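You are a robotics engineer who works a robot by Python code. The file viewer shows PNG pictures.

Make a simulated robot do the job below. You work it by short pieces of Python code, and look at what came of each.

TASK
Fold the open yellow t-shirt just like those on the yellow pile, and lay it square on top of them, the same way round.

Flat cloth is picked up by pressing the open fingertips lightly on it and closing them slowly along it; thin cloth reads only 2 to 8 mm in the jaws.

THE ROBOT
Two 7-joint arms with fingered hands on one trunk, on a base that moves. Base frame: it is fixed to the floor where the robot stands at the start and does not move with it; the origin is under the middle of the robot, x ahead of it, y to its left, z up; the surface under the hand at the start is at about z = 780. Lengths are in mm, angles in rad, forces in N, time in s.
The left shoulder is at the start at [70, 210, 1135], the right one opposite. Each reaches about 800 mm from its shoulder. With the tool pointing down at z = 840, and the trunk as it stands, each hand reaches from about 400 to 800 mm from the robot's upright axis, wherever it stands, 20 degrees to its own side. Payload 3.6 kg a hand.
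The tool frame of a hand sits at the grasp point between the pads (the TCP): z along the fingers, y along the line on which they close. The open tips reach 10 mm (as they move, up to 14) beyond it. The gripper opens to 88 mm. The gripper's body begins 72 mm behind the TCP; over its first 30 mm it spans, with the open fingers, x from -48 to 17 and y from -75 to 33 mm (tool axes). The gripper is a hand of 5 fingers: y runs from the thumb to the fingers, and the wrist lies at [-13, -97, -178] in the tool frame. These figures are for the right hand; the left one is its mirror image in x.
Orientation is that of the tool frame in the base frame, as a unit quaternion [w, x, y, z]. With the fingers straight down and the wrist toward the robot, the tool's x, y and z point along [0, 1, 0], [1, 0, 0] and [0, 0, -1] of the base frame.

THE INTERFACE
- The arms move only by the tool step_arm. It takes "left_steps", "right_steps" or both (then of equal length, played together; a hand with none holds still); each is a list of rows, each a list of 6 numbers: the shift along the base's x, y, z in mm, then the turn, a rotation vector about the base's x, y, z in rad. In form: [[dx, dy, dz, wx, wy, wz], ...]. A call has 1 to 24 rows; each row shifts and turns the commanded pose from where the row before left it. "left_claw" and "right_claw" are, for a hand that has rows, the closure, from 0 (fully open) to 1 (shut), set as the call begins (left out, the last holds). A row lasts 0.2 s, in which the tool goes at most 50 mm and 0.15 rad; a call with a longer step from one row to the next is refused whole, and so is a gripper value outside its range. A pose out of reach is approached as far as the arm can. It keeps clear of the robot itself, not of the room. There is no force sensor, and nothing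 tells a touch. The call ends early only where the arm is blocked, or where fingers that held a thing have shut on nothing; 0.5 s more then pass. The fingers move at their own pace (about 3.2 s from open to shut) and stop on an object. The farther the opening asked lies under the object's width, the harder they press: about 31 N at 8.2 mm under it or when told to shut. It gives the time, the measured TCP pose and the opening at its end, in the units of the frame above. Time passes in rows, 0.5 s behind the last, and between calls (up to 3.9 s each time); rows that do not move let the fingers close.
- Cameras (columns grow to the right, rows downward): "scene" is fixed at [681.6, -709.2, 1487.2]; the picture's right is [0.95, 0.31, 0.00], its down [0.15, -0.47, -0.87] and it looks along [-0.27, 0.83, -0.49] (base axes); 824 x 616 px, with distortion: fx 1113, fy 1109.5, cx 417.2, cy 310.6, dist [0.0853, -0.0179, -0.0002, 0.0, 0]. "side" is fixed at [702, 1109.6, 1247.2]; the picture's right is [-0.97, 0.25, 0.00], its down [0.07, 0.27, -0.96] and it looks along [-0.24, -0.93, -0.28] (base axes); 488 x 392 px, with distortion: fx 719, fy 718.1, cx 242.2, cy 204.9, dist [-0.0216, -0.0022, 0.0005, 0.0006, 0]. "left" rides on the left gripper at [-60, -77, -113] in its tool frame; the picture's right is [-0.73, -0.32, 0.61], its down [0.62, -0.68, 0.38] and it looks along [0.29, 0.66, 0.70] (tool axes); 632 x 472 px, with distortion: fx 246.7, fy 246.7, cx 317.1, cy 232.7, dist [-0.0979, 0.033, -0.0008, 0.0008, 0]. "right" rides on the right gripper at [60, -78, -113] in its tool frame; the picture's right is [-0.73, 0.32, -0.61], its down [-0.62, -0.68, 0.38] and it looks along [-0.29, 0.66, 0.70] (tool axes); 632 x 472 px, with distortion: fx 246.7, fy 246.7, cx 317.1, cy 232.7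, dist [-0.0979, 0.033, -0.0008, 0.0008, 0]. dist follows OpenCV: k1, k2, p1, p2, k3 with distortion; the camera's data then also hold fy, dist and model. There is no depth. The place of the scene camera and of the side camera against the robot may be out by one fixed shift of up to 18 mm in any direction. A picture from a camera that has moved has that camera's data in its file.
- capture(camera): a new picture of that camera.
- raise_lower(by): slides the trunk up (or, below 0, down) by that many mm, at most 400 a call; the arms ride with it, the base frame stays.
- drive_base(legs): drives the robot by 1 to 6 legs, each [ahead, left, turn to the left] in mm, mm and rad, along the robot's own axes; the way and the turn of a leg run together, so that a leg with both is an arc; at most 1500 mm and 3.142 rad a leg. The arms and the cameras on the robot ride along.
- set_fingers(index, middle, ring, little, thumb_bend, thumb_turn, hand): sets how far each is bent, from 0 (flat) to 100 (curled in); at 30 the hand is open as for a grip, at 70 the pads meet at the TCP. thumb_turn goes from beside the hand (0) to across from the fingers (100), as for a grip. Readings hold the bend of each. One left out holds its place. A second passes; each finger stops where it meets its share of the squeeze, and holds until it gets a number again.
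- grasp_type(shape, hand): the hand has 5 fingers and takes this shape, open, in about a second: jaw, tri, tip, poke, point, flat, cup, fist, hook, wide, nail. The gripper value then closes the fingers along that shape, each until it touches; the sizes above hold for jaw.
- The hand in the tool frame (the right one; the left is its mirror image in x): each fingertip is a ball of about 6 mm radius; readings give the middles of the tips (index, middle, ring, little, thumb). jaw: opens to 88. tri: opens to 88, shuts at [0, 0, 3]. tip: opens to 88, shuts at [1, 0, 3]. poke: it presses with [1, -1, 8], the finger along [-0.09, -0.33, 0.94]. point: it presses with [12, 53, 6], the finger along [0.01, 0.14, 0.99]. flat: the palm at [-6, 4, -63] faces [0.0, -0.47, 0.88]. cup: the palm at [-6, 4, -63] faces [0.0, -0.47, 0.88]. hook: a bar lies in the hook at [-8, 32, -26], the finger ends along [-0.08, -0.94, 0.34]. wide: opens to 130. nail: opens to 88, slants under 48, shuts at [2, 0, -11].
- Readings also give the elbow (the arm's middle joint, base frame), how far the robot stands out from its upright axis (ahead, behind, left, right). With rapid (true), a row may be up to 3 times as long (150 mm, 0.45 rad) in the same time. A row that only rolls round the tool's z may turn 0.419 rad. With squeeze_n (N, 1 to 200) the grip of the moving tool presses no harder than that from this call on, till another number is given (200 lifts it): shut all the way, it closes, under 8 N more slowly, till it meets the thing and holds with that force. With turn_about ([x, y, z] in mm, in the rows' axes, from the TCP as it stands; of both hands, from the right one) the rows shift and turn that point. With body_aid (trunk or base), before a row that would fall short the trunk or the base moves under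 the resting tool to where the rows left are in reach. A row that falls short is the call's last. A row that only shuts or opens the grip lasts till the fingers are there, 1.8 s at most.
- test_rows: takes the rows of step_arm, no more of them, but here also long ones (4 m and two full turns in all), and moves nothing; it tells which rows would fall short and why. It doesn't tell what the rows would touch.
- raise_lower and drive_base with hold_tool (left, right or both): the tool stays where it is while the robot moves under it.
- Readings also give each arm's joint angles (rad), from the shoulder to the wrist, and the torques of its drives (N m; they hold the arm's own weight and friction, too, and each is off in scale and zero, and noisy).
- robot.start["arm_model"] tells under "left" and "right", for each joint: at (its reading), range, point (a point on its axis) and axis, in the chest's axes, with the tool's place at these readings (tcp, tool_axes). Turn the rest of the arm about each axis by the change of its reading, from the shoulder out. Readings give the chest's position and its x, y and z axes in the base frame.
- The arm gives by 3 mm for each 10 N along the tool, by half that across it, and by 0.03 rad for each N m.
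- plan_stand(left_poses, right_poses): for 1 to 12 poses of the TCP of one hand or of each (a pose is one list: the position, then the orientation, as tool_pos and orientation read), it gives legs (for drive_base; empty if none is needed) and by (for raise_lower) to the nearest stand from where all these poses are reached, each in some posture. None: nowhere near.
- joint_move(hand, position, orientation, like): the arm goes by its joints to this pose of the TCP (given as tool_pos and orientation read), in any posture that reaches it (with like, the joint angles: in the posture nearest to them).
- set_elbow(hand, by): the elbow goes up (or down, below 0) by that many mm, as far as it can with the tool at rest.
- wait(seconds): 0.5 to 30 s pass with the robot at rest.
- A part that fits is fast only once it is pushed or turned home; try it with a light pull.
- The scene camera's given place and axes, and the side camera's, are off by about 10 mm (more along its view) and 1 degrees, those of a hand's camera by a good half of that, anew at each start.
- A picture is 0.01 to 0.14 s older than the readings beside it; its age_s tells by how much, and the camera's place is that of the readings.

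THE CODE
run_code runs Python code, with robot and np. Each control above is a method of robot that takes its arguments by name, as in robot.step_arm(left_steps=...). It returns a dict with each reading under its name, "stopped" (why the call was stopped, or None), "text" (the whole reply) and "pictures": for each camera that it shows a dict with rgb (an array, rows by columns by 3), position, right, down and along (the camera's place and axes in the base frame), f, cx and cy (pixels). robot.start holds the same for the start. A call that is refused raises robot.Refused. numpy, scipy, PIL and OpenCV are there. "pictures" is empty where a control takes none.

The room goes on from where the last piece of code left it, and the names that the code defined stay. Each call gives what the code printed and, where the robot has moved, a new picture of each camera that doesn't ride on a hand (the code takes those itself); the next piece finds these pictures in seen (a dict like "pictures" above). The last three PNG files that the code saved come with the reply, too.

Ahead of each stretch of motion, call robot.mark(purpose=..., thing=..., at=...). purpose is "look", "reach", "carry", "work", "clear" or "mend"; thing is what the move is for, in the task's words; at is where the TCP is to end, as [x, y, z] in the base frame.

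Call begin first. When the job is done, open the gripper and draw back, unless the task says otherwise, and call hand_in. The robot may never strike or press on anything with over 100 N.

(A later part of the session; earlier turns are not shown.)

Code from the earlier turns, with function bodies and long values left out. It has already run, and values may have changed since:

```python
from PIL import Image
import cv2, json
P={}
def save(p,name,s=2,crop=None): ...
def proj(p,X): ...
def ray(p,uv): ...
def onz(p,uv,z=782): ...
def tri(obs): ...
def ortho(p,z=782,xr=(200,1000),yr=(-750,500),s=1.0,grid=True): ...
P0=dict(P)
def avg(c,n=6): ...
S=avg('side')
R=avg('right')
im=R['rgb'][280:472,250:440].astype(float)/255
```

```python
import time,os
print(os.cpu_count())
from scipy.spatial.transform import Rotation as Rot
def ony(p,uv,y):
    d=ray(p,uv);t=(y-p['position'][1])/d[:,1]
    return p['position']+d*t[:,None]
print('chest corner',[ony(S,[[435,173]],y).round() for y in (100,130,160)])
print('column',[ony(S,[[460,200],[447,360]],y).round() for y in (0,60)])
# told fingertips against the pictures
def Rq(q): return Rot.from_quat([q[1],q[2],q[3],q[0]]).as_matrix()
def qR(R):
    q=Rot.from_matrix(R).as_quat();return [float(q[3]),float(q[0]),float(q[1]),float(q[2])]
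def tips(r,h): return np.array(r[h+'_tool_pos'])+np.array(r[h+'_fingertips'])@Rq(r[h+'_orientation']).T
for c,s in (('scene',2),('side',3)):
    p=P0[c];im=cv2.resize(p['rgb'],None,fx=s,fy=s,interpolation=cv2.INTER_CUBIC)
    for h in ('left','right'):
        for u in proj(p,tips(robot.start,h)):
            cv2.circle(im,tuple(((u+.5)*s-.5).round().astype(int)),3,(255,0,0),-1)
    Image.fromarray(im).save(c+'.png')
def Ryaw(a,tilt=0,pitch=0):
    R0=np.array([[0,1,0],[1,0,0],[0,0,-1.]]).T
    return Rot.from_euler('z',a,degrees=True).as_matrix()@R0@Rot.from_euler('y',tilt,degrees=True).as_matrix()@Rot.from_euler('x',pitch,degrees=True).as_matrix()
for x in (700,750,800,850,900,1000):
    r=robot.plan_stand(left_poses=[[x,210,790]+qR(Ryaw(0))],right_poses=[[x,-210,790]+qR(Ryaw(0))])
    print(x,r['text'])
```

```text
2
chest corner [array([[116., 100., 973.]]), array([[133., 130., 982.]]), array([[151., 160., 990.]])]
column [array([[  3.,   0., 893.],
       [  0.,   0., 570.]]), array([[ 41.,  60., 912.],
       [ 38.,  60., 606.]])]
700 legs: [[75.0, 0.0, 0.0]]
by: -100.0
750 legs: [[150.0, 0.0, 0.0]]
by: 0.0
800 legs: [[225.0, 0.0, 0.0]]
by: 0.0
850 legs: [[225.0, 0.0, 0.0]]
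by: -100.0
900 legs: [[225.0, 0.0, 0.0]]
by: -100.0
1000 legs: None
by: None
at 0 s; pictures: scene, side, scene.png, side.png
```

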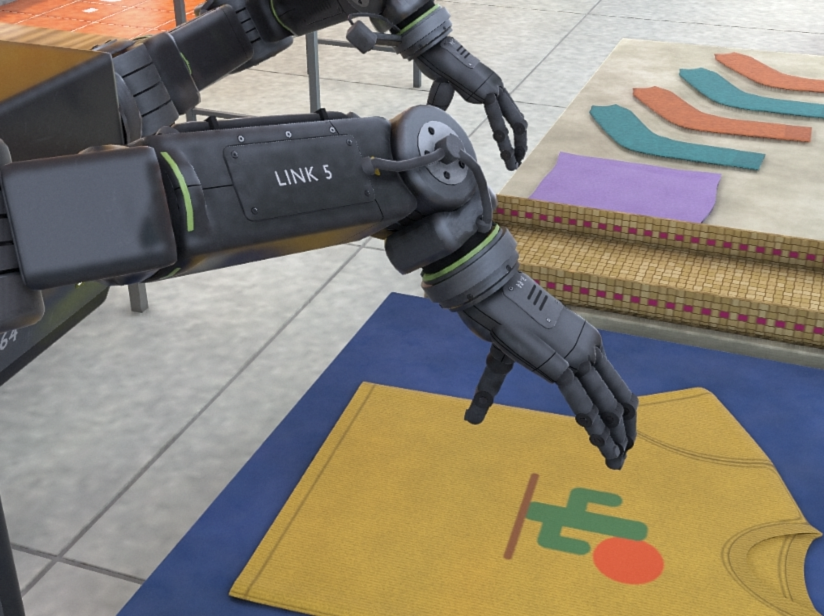

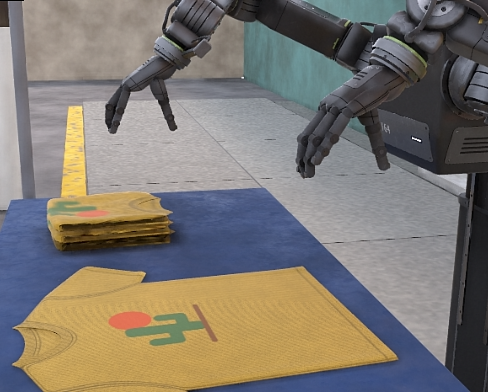

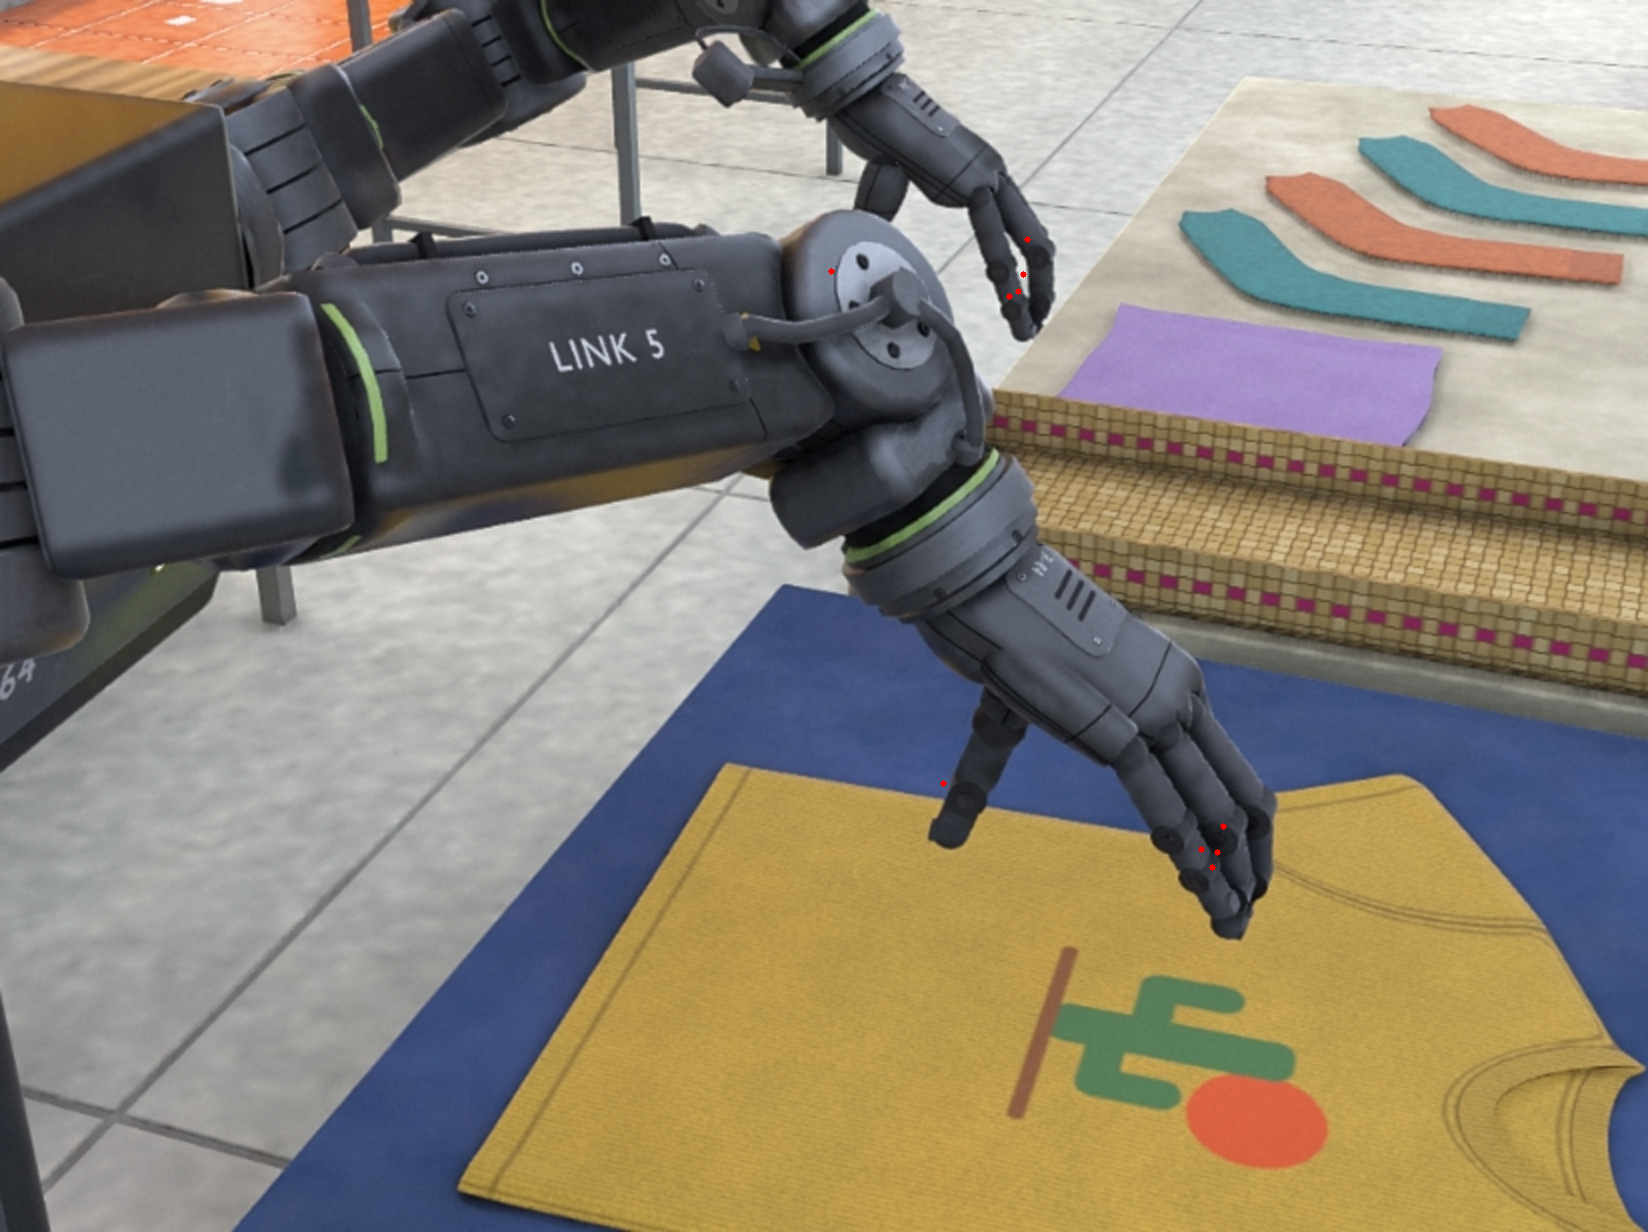

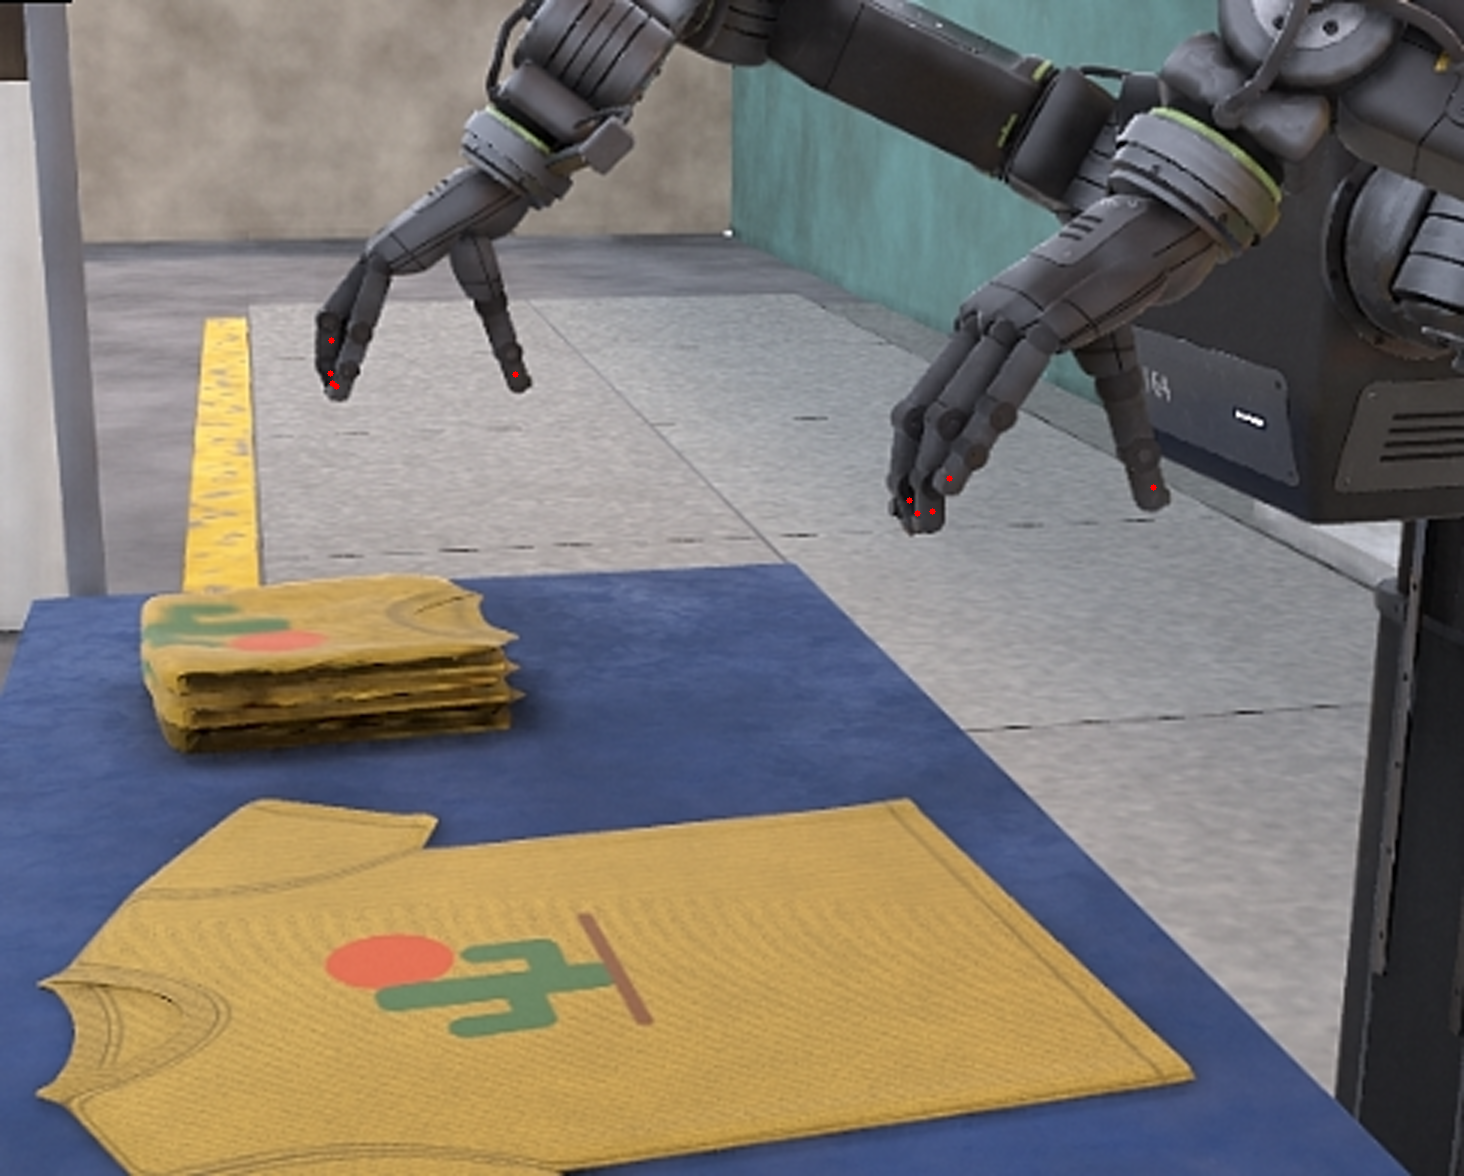

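```python
L=avg('left');SC=avg('scene')
C0={'left':L,'right':R,'scene':SC,'side':S}
# features by their place in the left camera's ortho view
F={'sun':(625,116),'barL':(514,214),'barR':(518,84),'cacTop':(632,160),'armL':(603,199),'colL':(790,216),'colR':(794,99),'neck':(712,155),
   'slLtip':(662,435),'slLlow':(564,370),'pitL':(580,335),'shL':(744,308),'slRtip':(678,-127),'slRlow':(577,-69),'pitR':(590,-33),'shR':(750,-4),'hemL':(285,324)}
off={'left':(0,0),'right':(-19,10),'scene':(3,-30),'side':(-9,-2)}
def patch(p,c,h,s=2):
    im=ortho(p,782,(c[0]-h,c[0]+h),(c[1]-h,c[1]+h),s,False).astype(np.float32)
    ok=(im.sum(2)>0).all()
    ch=im/(im.sum(2,keepdims=True)+1)
    return cv2.GaussianBlur(ch,(0,0),1.5),ok
obs=[]
for n,c in F.items():
    h=34 if n=='sun' else 14
    T,_=patch(L,c,h)
    obs.append(('left',n,proj(L,[c[0],c[1],782])))
    for cam in ('right','scene','side'):
        cc=(c[0]+off[cam][0],c[1]+off[cam][1])
        I,ok=patch(C0[cam],cc,h+10)
        m=cv2.matchTemplate(I,T,cv2.TM_CCOEFF_NORMED);_,v,_,loc=cv2.minMaxLoc(m)
        X=(cc[0]+10-loc[1]/2,cc[1]+10-loc[0]/2)
        if v>0.9 and 0<loc[0]<40 and 0<loc[1]<40:
            obs.append((cam,n,proj(C0[cam],[X[0],X[1],782])));print(n,cam,round(v,2),np.array(X)-c,ok)
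ims=[]
for cam,h in (('left','left'),('right','right')):
    p=C0[cam];im=cv2.resize(p['rgb'],None,fx=5,fy=5,interpolation=cv2.INTER_CUBIC)
    U=proj(p,tips(robot.start,h));print(U.round(1))
    for u in U: cv2.circle(im,tuple(((u+.5)*5-.5).round().astype(int)),3,(255,0,0),-1)
    ims.append(im[180*5:420*5,240*5:400*5])
Image.fromarray(np.hstack(ims)).save('a.png')
for x in (-300,-600):
    print(x,robot.plan_stand(left_poses=[[x+600,210,790]+qR(Ryaw(0))],right_poses=[[x+600,-210,790]+qR(Ryaw(0))])['text'])
```

```text
sun right 0.99 [-20.  12.] True
sun scene 0.99 [  1.5 -28. ] True
sun side 0.98 [-9.5 -1.5] True
barL scene 0.91 [  4. -29.] True
barR right 0.92 [-21.   9.] False
barR scene 0.93 [  2.5 -26.5] True
cacTop right 0.98 [-19.   12.5] True
cacTop scene 0.98 [  2.5 -29. ] True
cacTop side 0.99 [-9.5 -2. ] True
armL scene 0.99 [  3.  -29.5] True
armL side 0.99 [-9.5 -2.5] True
colL right 0.99 [-20.  12.] True
colL side 0.99 [-12.   -2.5] False
colR right 0.99 [-19.   10.5] True
colR side 0.99 [-11.5  -1. ] False
slLtip scene 0.99 [  1.5 -37. ] True
shL right 0.99 [-19.5  13.5] False
shL scene 0.98 [  0.5 -33. ] True
slRtip right 0.99 [-19.   7.] True
slRtip side 0.98 [-13.   -2.5] True
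slRlow right 0.99 [-19.5   8. ] True
slRlow side 0.96 [-9. -5.] True
pitR right 0.99 [-20.   7.] True
pitR side 0.97 [-8.  4.] True
shR right 0.99 [-20.   5.] True
shR side 0.99 [-11.5  -2. ] True
hemL scene 0.99 [  8.5 -32. ] True
hemL side 0.98 [-3.  4.] True
[[302.5 222.3]
 [290.5 233.5]
 [274.1 243.5]
 [248.9 248.4]
 [353.3 362.2]]
[[331.3 221.9]
 [344.8 234.5]
 [360.  243.9]
 [387.4 250. ]
 [282.4 363. ]]
-300 legs: []
by: 100.0
-600 legs: []
by: 100.0
at 0 s; pictures: scene, side, a.png
```

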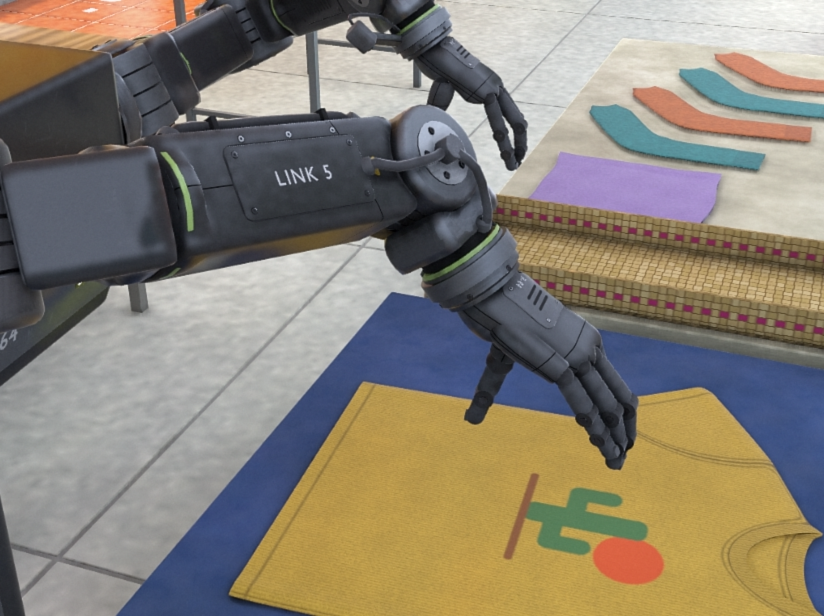

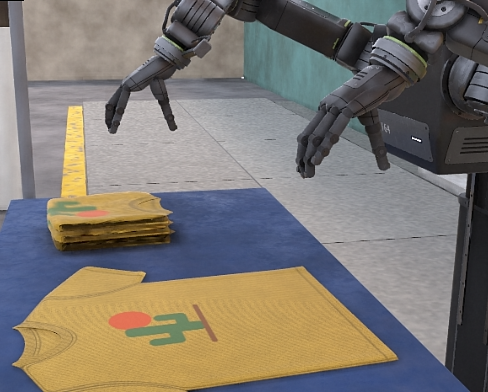

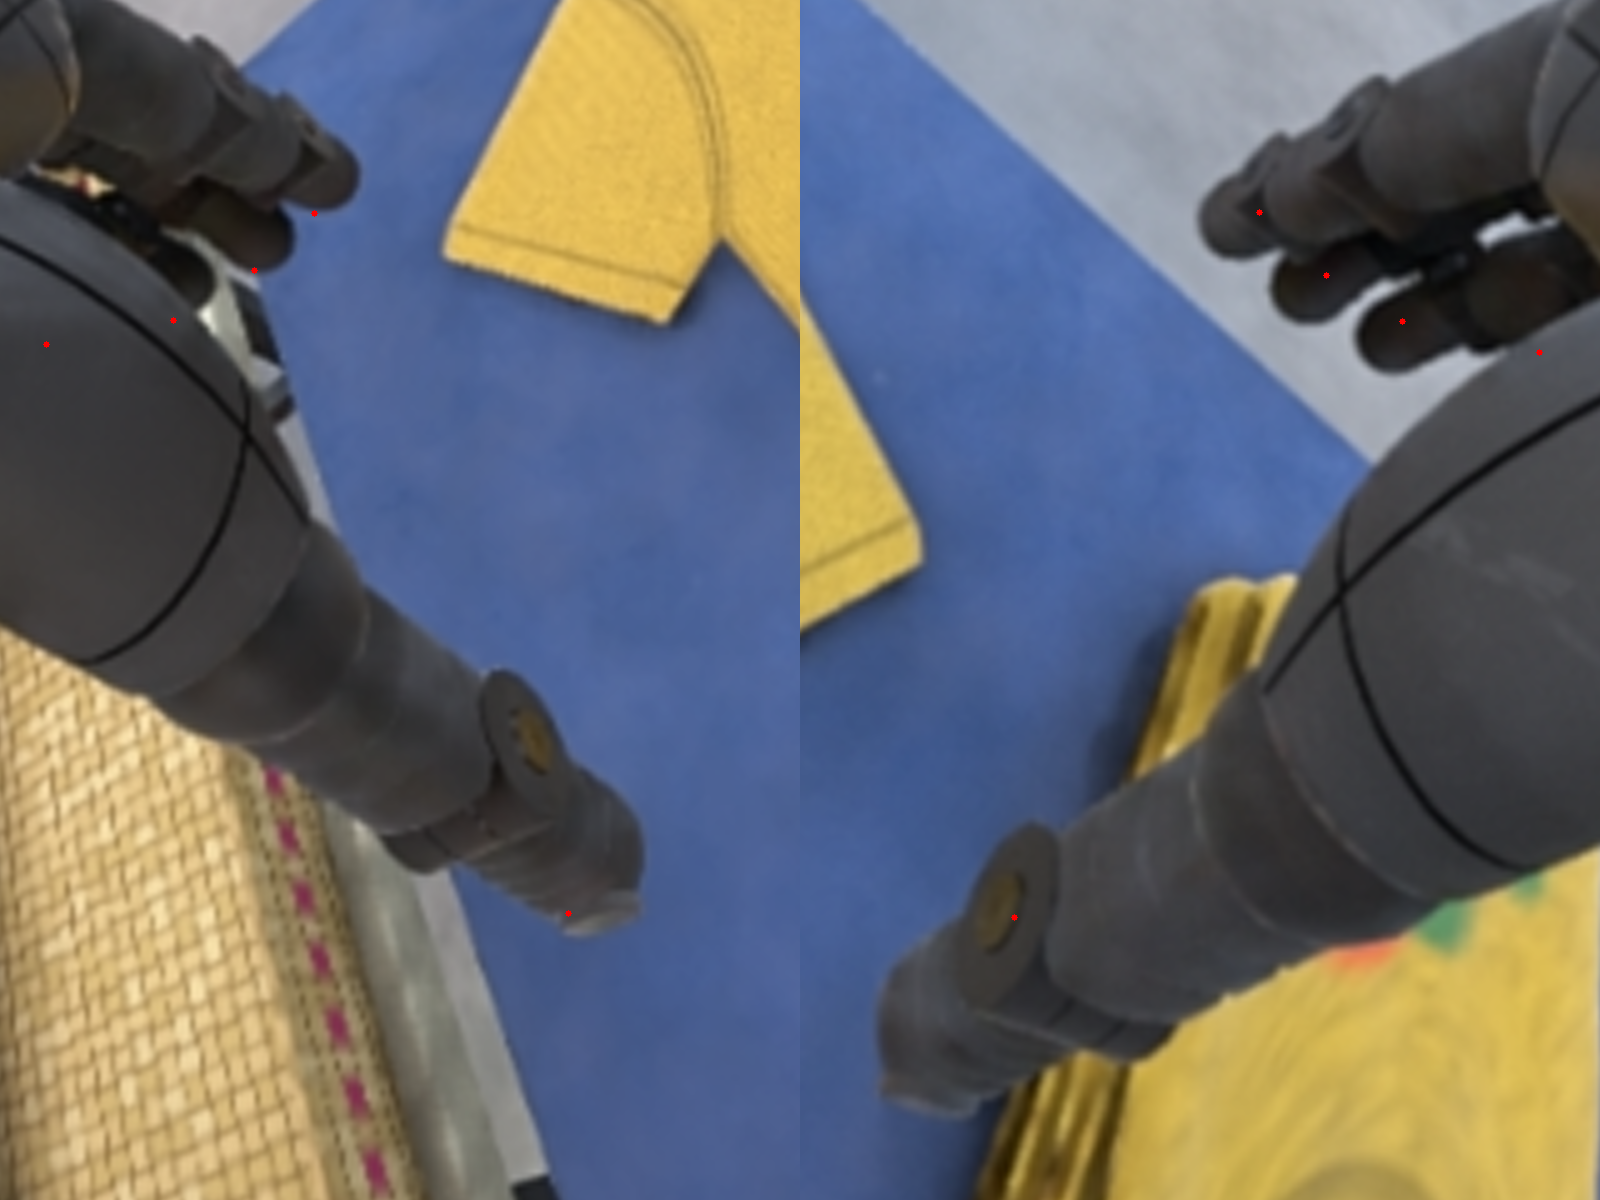

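```python
from scipy.optimize import least_squares
TL=tips(robot.start,'left');TR=tips(robot.start,'right')
anch=[(L,'left',TL[0],(304,214.6),1),(L,'left',TL[1],(291,226.6),1),(L,'left',TL[2],(275.6,234),1.5),(L,'left',TL[4],(357.6,355.6),2),
(R,'right',TR[0],(326.6,223.6),1),(R,'right',TR[1],(341.2,237),1),(R,'right',TR[2],(358.2,247),1),(R,'right',TR[4],(266.6,390.6),2),
(SC,'scene',TR[4],(473.7,414.7),1.5),(SC,'scene',TR[1],(613.7,460.7),1.5),(SC,'scene',TL[0],(510.7,162.7),1.5),
(S,'side',TR[4],(172.3,126.3),.8),(S,'side',TR[0],(112,129.7),.8),(S,'side',TL[4],(383.7,164.7),.8),(S,'side',TL[3],(316.3,159.7),.8),(S,'side',TL[2],(309.7,172.3),.8)]
cams=['left','right','scene','side']
def corr(p,v):
    M=np.stack([p['right'],p['down'],p['along']],1)
    q=dict(p);q['position']=p['position']+M@v[:3]
    M2=M@Rot.from_rotvec(v[3:]).as_matrix()
    q['right'],q['down'],q['along']=M2.T
    return q
names=list(F)
def res(x):
    V={c:x[6*i:6*i+6] for i,c in enumerate(cams)};z=x[24];XY=x[25:].reshape(-1,2)
    r=[]
    for c in cams:
        sp,sa=(5,.010) if c in('left','right') else (14,.017)
        r+=list(V[c][:3]/sp)+list(V[c][3:]/sa)
    r.append((z-783)/6)
    CC={c:corr(C0[c],V[c]) for c in cams}
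    for c,n,uv in obs:
        r+=list((proj(CC[c],[*XY[names.index(n)],z])-uv)/(.5 if c!='scene' else .9))
    for p,c,X,uv,s in anch: r+=list((proj(corr(p,V[c]),X)-uv)/s)
    return np.array(r)
x0=np.r_[np.zeros(24),783,np.array([F[n] for n in names],float).ravel()]
sol=least_squares(res,x0,loss='soft_l1',x_scale='jac')
V={c:sol.x[6*i:6*i+6] for i,c in enumerate(cams)}
cov=np.linalg.inv(sol.jac.T@sol.jac)
print({c:V[c].round(3) for c in V},'z',sol.x[24],np.sqrt(cov[24,24]),'rms',np.sqrt(np.mean(sol.fun**2)))
for n,xy in zip(names,sol.x[25:].reshape(-1,2)): print(n,xy.round(1))
print(sol.fun[-32:].round(1))
ZC=sol.x[24]
def cap(c,n=3):
    p=avg(c,n);q=corr(p,V[c]);q['raw']=p;return q
K0={c:corr(C0[c],V[c]) for c in cams}
O=[ortho(K0[c],ZC,grid=False).astype(float) for c in cams]
W=[(o.sum(2)>0)[...,None] for o in O]
Image.fromarray((sum(O)/np.maximum(1,sum(w.astype(int) for w in W))).astype(np.uint8)).save('a.png')
```

```text
{'left': array([-2.864e+00,  5.033e+00, -1.050e-01, -1.000e-03,  1.100e-02,
        0.000e+00]), 'right': array([ 4.6080e+00, -1.4570e+00,  1.6024e+01,  3.0000e-03, -3.0000e-03,
        4.0000e-03]), 'scene': array([ 3.5590e+00, -8.5630e+00,  2.2652e+01,  9.0000e-03, -5.0000e-03,
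       -5.0000e-03]), 'side': array([ 8.660e-01, -1.417e+00, -3.780e+00,  1.000e-03, -1.000e-03,
       -5.000e-03])} z 784.1044384417381 1.356089419968514 rms 0.8923506760469055
sun [615.8 119.3]
barL [506.3 216.4]
barR [510.6  86. ]
cacTop [623.2 162.7]
armL [594.1 201.1]
colL [777.8 217.9]
colR [782.5 101.9]
neck [701.4 157.5]
slLtip [650.9 434.1]
slLlow [555.6 370.7]
pitL [571.4 336. ]
shL [732.9 309.2]
slRtip [ 667.4 -122.6]
slRlow [568.9 -65.8]
pitR [581.8 -30.1]
shR [739.2  -2. ]
hemL [279.5 326.4]
[-0.3  0.5  0.5 -0.  -0.3  1.7 -0.5 -2.  -0.2  0.1  0.2  0.4 -0.1  0.5
  0.5 -1.9 -0.1  0.8  0.7 -5.  -1.1  0.4 -0.1 -1.2  0.7 -0.7 -0.  -0.4
 -0.5  2.1  0.4 -0.3]
at 0 s; pictures: a.png
```

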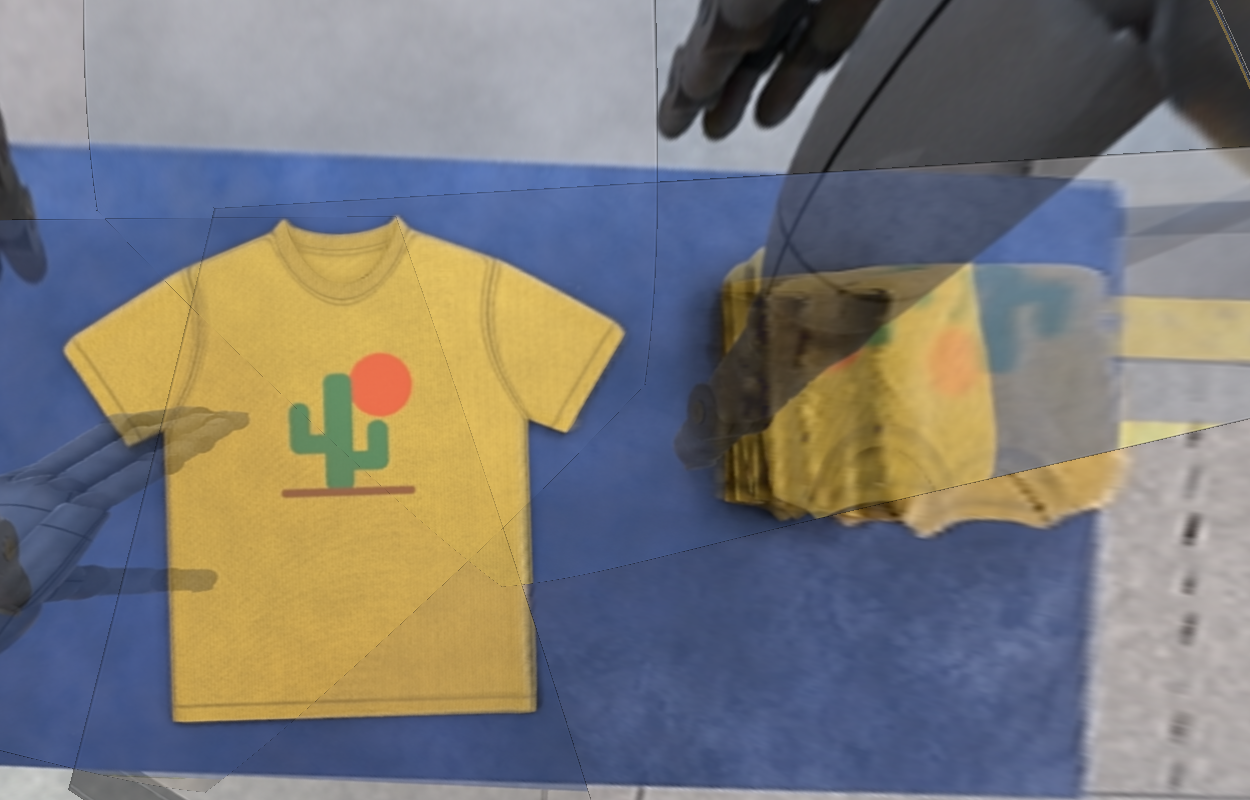

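```python
def fz(u,v,s,x0,y0): return ((u+.5)/s-.5+x0,(v+.5)/s-.5+y0)
sd=lambda u,v:fz(u,v,9,35,180);rt=lambda u,v:fz(u,v,6,250,280)
print('neck seam',tri([(K0['side'],sd(850,215)),(K0['right'],rt(610,795))]))
print('cactus top',tri([(K0['side'],sd(555,250)),(K0['right'],rt(715,540))]))
print('arm top',tri([(K0['side'],sd(405,207)),(K0['right'],rt(815,482))]))
print('sun top',tri([(K0['side'],sd(660,295)),(K0['right'],rt(605,565))]))
print('near-left top corner',tri([(K0['side'],sd(1180,322)),(K0['right'],rt(288,970))]))
print('near-left bottom corner',tri([(K0['side'],sd(1215,562)),(K0['right'],rt(113,935))]))
ims=[np.hstack([ortho(K0[c],z,(420,800),(-500,-150),2) for c in ('right','side')]) for z in (780,838)]
Image.fromarray(np.vstack(ims)).save('a.png')
```

```text
neck seam (array([ 566.2, -310.6,  840.7]), [3.1, 3.1])
cactus top (array([ 634.9, -334.9,  832. ]), [1.0, 1.0])
arm top (array([ 666.6, -368.6,  834.7]), [0.6, 0.6])
sun top (array([ 613.7, -299.7,  829.8]), [0.7, 0.7])
near-left top corner (array([ 505.1, -239. ,  833.3]), [0.4, 0.4])
near-left bottom corner (array([ 499.3, -227.9,  780.7]), [0.7, 0.7])
at 0 s; pictures: a.png
```

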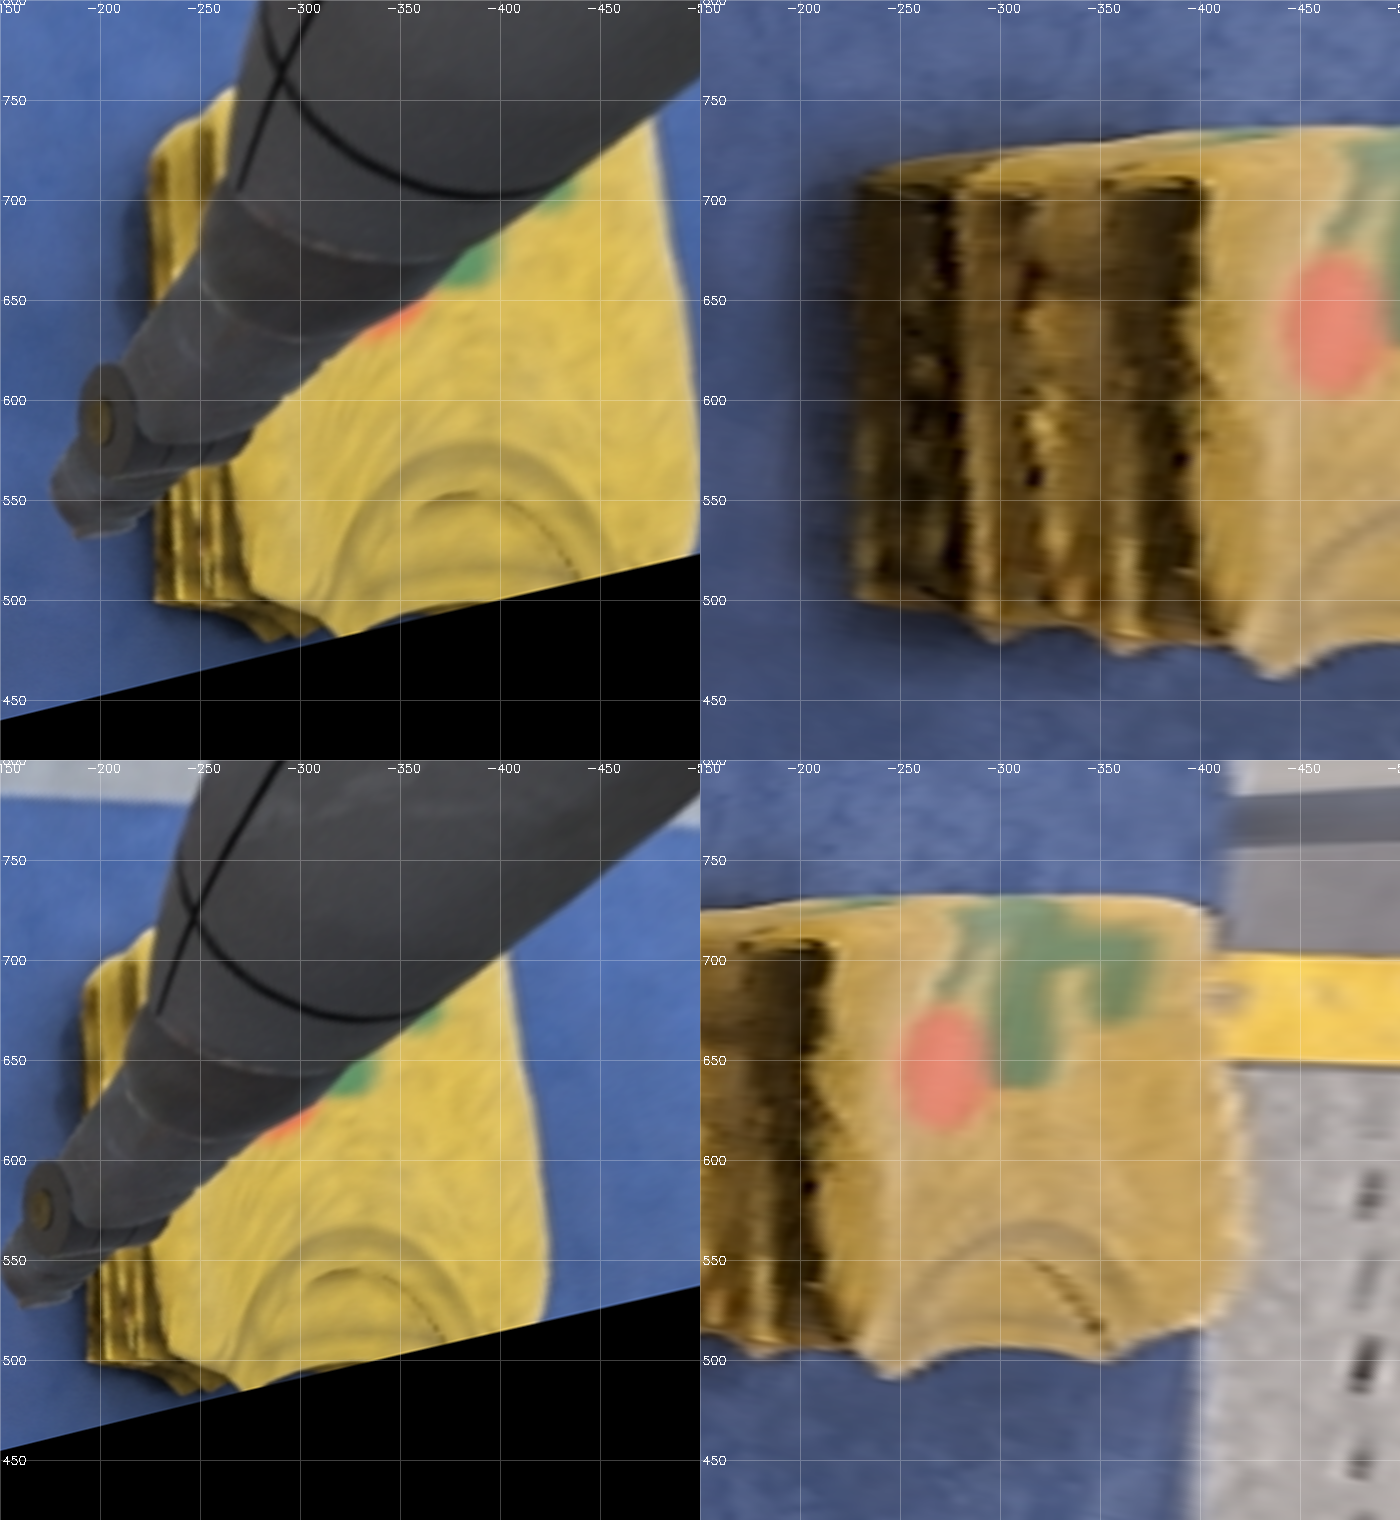

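```python
for (x,y) in ((950,0),(1100,0),(1500,0),(2200,0),(500,-600),(500,-1200),(500,700),(-600,0),(-1200,0),(880,150),(880,-300),(880,-500)):
    r=robot.plan_stand(left_poses=[[x,y+210,790]+qR(Ryaw(0))],right_poses=[[x,y-210,790]+qR(Ryaw(0))])
    print(x,y,r['text'].replace('\n',' '))
r=robot.test_rows(left_steps=[[350,-100,-270,0,0,0]],right_steps=[[150,-100,-250,0,0,0]]);print(r)
```

```text
950 0 legs: [[225.0, 0.0, 0.0]] by: -100.0
1100 0 legs: None by: None
1500 0 legs: None by: None
2200 0 legs: None by: None
500 -600 legs: [[150.0, -225.0, 0.0]] by: 0.0
500 -1200 legs: None by: None
500 700 legs: [[0.0, 375.0, 0.0]] by: -100.0
-600 0 legs: [[-375.0, 0.0, 0.0]] by: 0.0
-1200 0 legs: None by: None
880 150 legs: [[225.0, 150.0, 0.0]] by: -100.0
880 -300 legs: [[225.0, -225.0, 0.0]] by: -100.0
880 -500 legs: None by: None
{'stopped': None, 'text': 'left hand would fall short: row 1 (row 1: joint 1, 2 at its end (1 is at the shoulder); short by 117.0 mm and 0.0 rad; another posture of the arm reaches the last pose; with body_aid the robot looks for a place from which the rows are in reach)\nleft fingertips at the last pose, as now bent (base frame): [[782.0, 255.0, 791.0], [783.0, 269.0, 790.0], [783.0, 283.0, 793.0], [781.0, 296.0, 809.0], [683.0, 260.0, 792.0]]\nright fingertips at the last pose, as now bent (base frame): [[763.0, -162.0, 792.0], [764.0, -176.0, 791.0], [764.0, -190.0, 794.0], [762.0, -203.0, 810.0], [664.0, -167.0, 793.0]]', 'left hand would fall short': 'row 1 (row 1: joint 1, 2 at its end (1 is at the shoulder); short by 117.0 mm and 0.0 rad; another posture of the arm reaches the last pose; with body_aid the robot looks for a place from which the rows are in reach)', 'left fingertips at the last pose, as now bent (base frame)': [[782.0, 255.0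, 791.0], [783.0, 269.0, 790.0], [783.0, 283.0, 793.0], [781.0, 296.0, 809.0], [683.0, 260.0, 792.0]], 'right fingertips at the last pose, as now bent (base frame)': [[763.0, -162.0, 792.0], [764.0, -176.0, 791.0], [764.0, -190.0, 794.0], [762.0, -203.0, 810.0], [664.0, -167.0, 793.0]], 'pictures': {}}
at 0 s; pictures: scene, side
```

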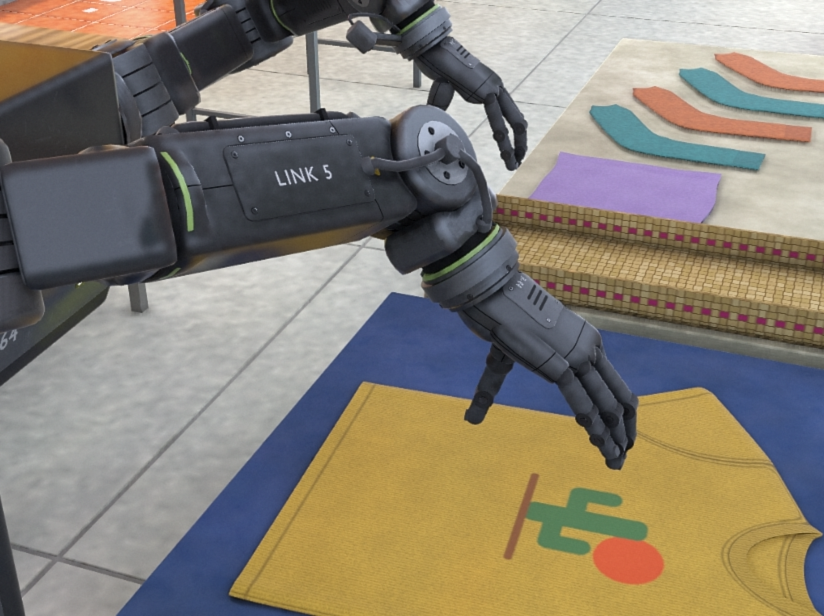

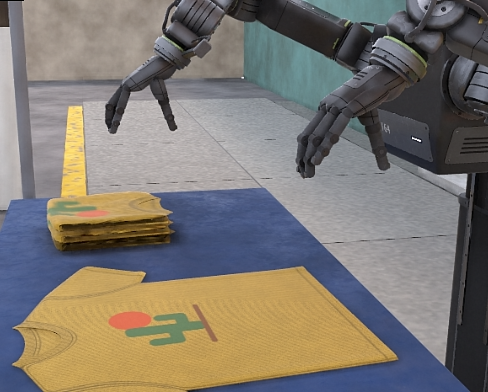

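```python
AM=robot.start['arm_model']
MOD={}
for h in ('left','right'):
    m=AM[h];ax=np.array(m['axis']);ax/=np.linalg.norm(ax,axis=1,keepdims=True)
    U,_,Vt=np.linalg.svd(np.array(m['tool_axes']).T)
    MOD[h]=dict(at=np.array(m['at']),rng=np.array(m['range']),pt=np.array(m['point']),ax=ax,tcp=np.array(m['tcp']),R=U@Vt)
def rod(a,t):
    K=np.array([[0,-a[2],a[1]],[a[2],0,-a[0]],[-a[1],a[0],0]]);return np.eye(3)+np.sin(t)*K+(1-np.cos(t))*K@K
def fk(h,q):
    m=MOD[h];Rr=np.eye(3);t=np.zeros(3);pts=[];axs=[]
    for i in range(7):
        pts.append(Rr@m['pt'][i]+t);axs.append(Rr@m['ax'][i])
        Ri=rod(m['ax'][i],q[i]-m['at'][i]);t=t+Rr@(m['pt'][i]-Ri@m['pt'][i]);Rr=Rr@Ri
    return Rr@m['tcp']+t,Rr@m['R'],np.array(pts),np.array(axs)
for h in MOD:
    p,Rr,pts,axs=fk(h,np.zeros(7));print(h,p.round(),pts.round(),axs.round(2),Rr.round(2),sep='\n')
```

```text
left
[  40.  197. -798.]
[[  68.  141.    0.]
 [  67.  209.    0.]
 [  68.  209.  -92.]
 [  97.  209. -306.]
 [  68.  209. -400.]
 [  69.  210. -598.]
 [  69.  210. -653.]]
[[ 0. -1. -0.]
 [ 1. -0.  0.]
 [-0. -0.  1.]
 [ 0. -1. -0.]
 [-0. -0.  1.]
 [-0. -1. -0.]
 [-0. -0.  1.]]
[[-0.   0.8 -0.6]
 [ 1.   0.   0. ]
 [ 0.  -0.6 -0.8]]
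right
[  40. -198. -798.]
[[  68. -144.    0.]
 [  68. -211.   -0.]
 [  68. -211.  -92.]
 [  97. -211. -307.]
 [  68. -211. -400.]
 [  69. -211. -598.]
 [  69. -211. -653.]]
[[ 0. -1. -0.]
 [-1.  0. -0.]
 [ 0.  0. -1.]
 [-0. -1. -0.]
 [ 0.  0. -1.]
 [-0. -1. -0.]
 [ 0.  0. -1.]]
[[ 0.   0.8 -0.6]
 [ 1.   0.   0. ]
 [ 0.  -0.6 -0.8]]
at 0 s; pictures: none, as the robot has not moved
```

```python
Z0={h:fk(h,np.zeros(7)) for h in MOD}
def Rx(t):
    c,s=np.cos(t),np.sin(t);o=np.zeros_like(t);return np.stack([np.stack([o+1,o,o],-1),np.stack([o,c,-s],-1),np.stack([o,s,c],-1)],-2)
def Ry(t):
    c,s=np.cos(t),np.sin(t);o=np.zeros_like(t);return np.stack([np.stack([c,o,s],-1),np.stack([o,o+1,o],-1),np.stack([-s,o,c],-1)],-2)
def Rz(t):
    c,s=np.cos(t),np.sin(t);o=np.zeros_like(t);return np.stack([np.stack([c,-s,o],-1),np.stack([s,c,o],-1),np.stack([o,o,o+1],-1)],-2)
SW=np.radians(np.arange(-30,151,6.))
def ikall(h,p,Rt,sw=SW):
    "p,Rt in chest axes; returns q[2,n,7], elbow[n,3], wrist, reach margin"
    s=1 if h=='left' else -1
    p0,R0,pts,_=Z0[h];Sh=pts[1];u=pts[3]-Sh;f=pts[5]-pts[3];u=u*[1,0,1];f=f*[1,0,1]
    W=p+Rt@(R0.T@(pts[5]-p0));d=W-Sh;D=np.linalg.norm(d);lu,lf=np.linalg.norm(u),np.linalg.norm(f)
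    c=(D*D-lu*lu-lf*lf)/(2*lu*lf)
    if abs(c)>.999: return None
    a0=np.arctan2(f[0],-f[2])-np.arctan2(u[0],-u[2]);q4=np.arccos(c)-a0
    R4=Ry(np.array(-q4));v=u+R4@f;n=d/D
    e1=v/np.linalg.norm(v);e2=u-(u@e1)*e1;e2/=np.linalg.norm(e2);A=np.stack([e1,e2,np.cross(e1,e2)],1)
    out=np.array([0,s,0.])+np.array([-.6*n[1]*s,0,0]);out=out-(out@n)*n;out/=np.linalg.norm(out);dn=-s*np.cross(n,out)
    g=np.cos(sw)[:,None]*dn+np.sin(sw)[:,None]*out
    B=np.stack([np.broadcast_to(n,g.shape),g,np.cross(n,g)],2);R3=B@A.T
    b=np.arcsin(np.clip(-R3[:,1,2],-1,1));a=np.arctan2(R3[:,0,2],R3[:,2,2]);cc=np.arctan2(R3[:,1,0],R3[:,1,1])
    Rw=np.swapaxes(R3@R4,1,2)@Rt@R0.T;Q=[]
    for sg in (1,-1):
        t=sg*np.arccos(np.clip(Rw[:,2,2],-1,1));a5=np.arctan2(sg*Rw[:,1,2],sg*Rw[:,0,2]);a7=np.arctan2(sg*Rw[:,2,1],-sg*Rw[:,2,0])
        Q.append(np.stack([-a,s*b,s*cc,np.full_like(a,q4),s*a5,-t,s*a7],1))
    return np.array(Q),Sh+R3@u,W,lu+lf-D
def boxd(P,lo,hi): return np.linalg.norm(np.maximum(0,np.maximum(np.array(lo)-P,P-np.array(hi))),axis=-1)
def tochest(st,p,Rt):
    Rb=Rz(np.array(np.radians(st[2])));return Rb.T@(np.array(p,float)-[st[0],st[1],1134.4+st[3]])-[2.5,0,0],Rb.T@Rt
def score(h,st,p,Rt,full=False):
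    pc,Rc=tochest(st,p,Rt);o=ikall(h,pc,Rc)
    if o is None: return (-1,None,None) if full else -1
    Q,E,W,m=o;rg=MOD[h]['rng'];mg=np.minimum(Q-rg[:,0],rg[:,1]-Q).min(2)
    Sh=Z0[h][2][1];ts=np.linspace(0,1,5)[:,None,None]
    Pp=np.concatenate([E+(W-E)*ts,Sh+(E-Sh)*(.5+.5*ts),np.broadcast_to(W+(pc-W)*ts,(5,)+E.shape)])
    cl=(boxd(Pp,(-120,-130,-160),(135,130,90)).min(0)-55)/150
    tb=(E[:,2]+1134.4+st[3]-780-70)/150
    sc=np.minimum(np.minimum(mg,np.minimum(cl,tb)),(m-5)/100)
    if full:
        i=np.unravel_index(sc.argmax(),sc.shape);return sc.max(),Q[i],sc
    return sc.max()
# check
r=robot.start;pc,Rc=tochest((0,0,0,0),r['right_tool_pos'],Rq(r['right_orientation']));Q,E,W,m=ikall('right',pc,Rc)
i=np.abs(Q-r['right_joint angles']).sum(2);print(Q[np.unravel_index(i.argmin(),i.shape)].round(2),r['right_joint angles'])
def plan(opt,yend,yawF,yawN,xs=0):
    sg=-1 if opt=='L' else 1   # direction of laying
    F0=np.array([742,145+13.5-sg*92]);N0=np.array([304,145.6-sg*92]);out=[]
    out.append(((*F0,790),(*N0,790),0))
    for dy,z,pt in ((-380,1160,0),(-190,975,0),(0,792,0)):
        out.append(((742+xs,yend+sg*dy,z),(304+xs,yend+sg*dy,z),pt))
    # second side
    out.append(((655+xs,yend-sg*350,790),(304+xs,yend-sg*260,790),0))
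    out.append(((655+xs,yend-sg*20,800),(304+xs,yend-sg*110,800),0))
    return out
import itertools
best=[]
t0=time.time()
for opt,far,yF,yN in (('R','left',-90,-90),('L','right',90,90),('R','left',-90,90),('L','left',-90,90),('L','right',90,-90),('R','right',90,-90),('L','left',-90,-90),('R','right',90,90)):
    near='right' if far=='left' else 'left';sgn=-1 if far=='left' else 1;bb=[]
    for yend in ((200,300) if opt=='R' else (-60,40)):
        pl=plan(opt,yend,yF,yN)
        for st in itertools.product((0,60,120),range(-300,551,75),[sgn*a for a in (0,20,35,50,65)],(0,100,200)):
            s=9
            for pf,pn,pt in pl:
                s=min(s,score(far,st,pf,Ryaw(yF)))
                if s<-.05:break
                s=min(s,score(near,st,pn,Ryaw(yN)))
                if s<-.05:break
            bb.append((round(s,2),yend,st))
    bb.sort(reverse=True);print(opt,far,yF,yN,bb[:4],round(time.time()-t0))
```

```text
[ 2.1   0.47 -1.98  1.75  1.38 -1.15  1.33] [2.084, 0.49, -1.944, 1.761, 1.356, -1.169, 1.337]
R left -90 -90 [(np.float64(-0.05), 300, (120, 150, -20, 100)), (np.float64(-0.05), 200, (120, 150, -20, 100)), (np.float64(-0.06), 300, (120, 225, -35, 0)), (np.float64(-0.06), 300, (120, 225, -50, 200))] 0
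L right 90 90 [(np.float64(-0.06), 40, (120, 525, 65, 0)), (np.float64(-0.06), 40, (120, 150, 20, 100)), (np.float64(-0.06), 40, (120, 75, 20, 0)), (np.float64(-0.06), 40, (120, 0, 65, 200))] 0
R left -90 90 [(np.float64(0.12), 300, (120, 225, -35, 100)), (np.float64(0.08), 300, (120, 300, -50, 100)), (np.float64(0.04), 200, (120, 150, -50, 100)), (np.float64(0.03), 200, (120, 225, -50, 100))] 1
L left -90 90 [(np.float64(-0.05), -60, (120, 375, -50, 0)), (np.float64(-0.06), 40, (120, 450, -20, 0)), (np.float64(-0.06), 40, (120, 225, -35, 100)), (np.float64(-0.06), 40, (120, 150, -20, 100))] 1
L right 90 -90 [(np.float64(0.08), 40, (120, 75, 50, 100)), (np.float64(0.04), 40, (120, 75, 50, 200)), (np.float64(0.04), -60, (120, -75, 50, 100)), (np.float64(0.02), 40, (120, 150, 35, 100))] 1
R right 90 -90 [(np.float64(-0.05), 300, (120, 75, 50, 0)), (np.float64(-0.05), 300, (120, -75, 50, 100)), (np.float64(-0.05), 300, (60, -300, 65, 0)), (np.float64(-0.05), 200, (120, 75, 50, 0))] 1
L left -90 -90 [(np.float64(-0.05), -60, (60, 450, -50, 100)), (np.float64(-0.06), 40, (120, 450, -50, 100)), (np.float64(-0.06), 40, (60, 525, -65, 100)), (np.float64(-0.06), -60, (120, 450, -50, 100))] 2
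R right 90 90 [(np.float64(-0.05), 300, (120, -150, 35, 100)), (np.float64(-0.05), 300, (60, 0, 20, 0)), (np.float64(-0.05), 200, (120, -150, 35, 100)), (np.float64(-0.05), 200, (60, 0, 20, 0))] 2
at 0 s; pictures: none, as the robot has not moved
```

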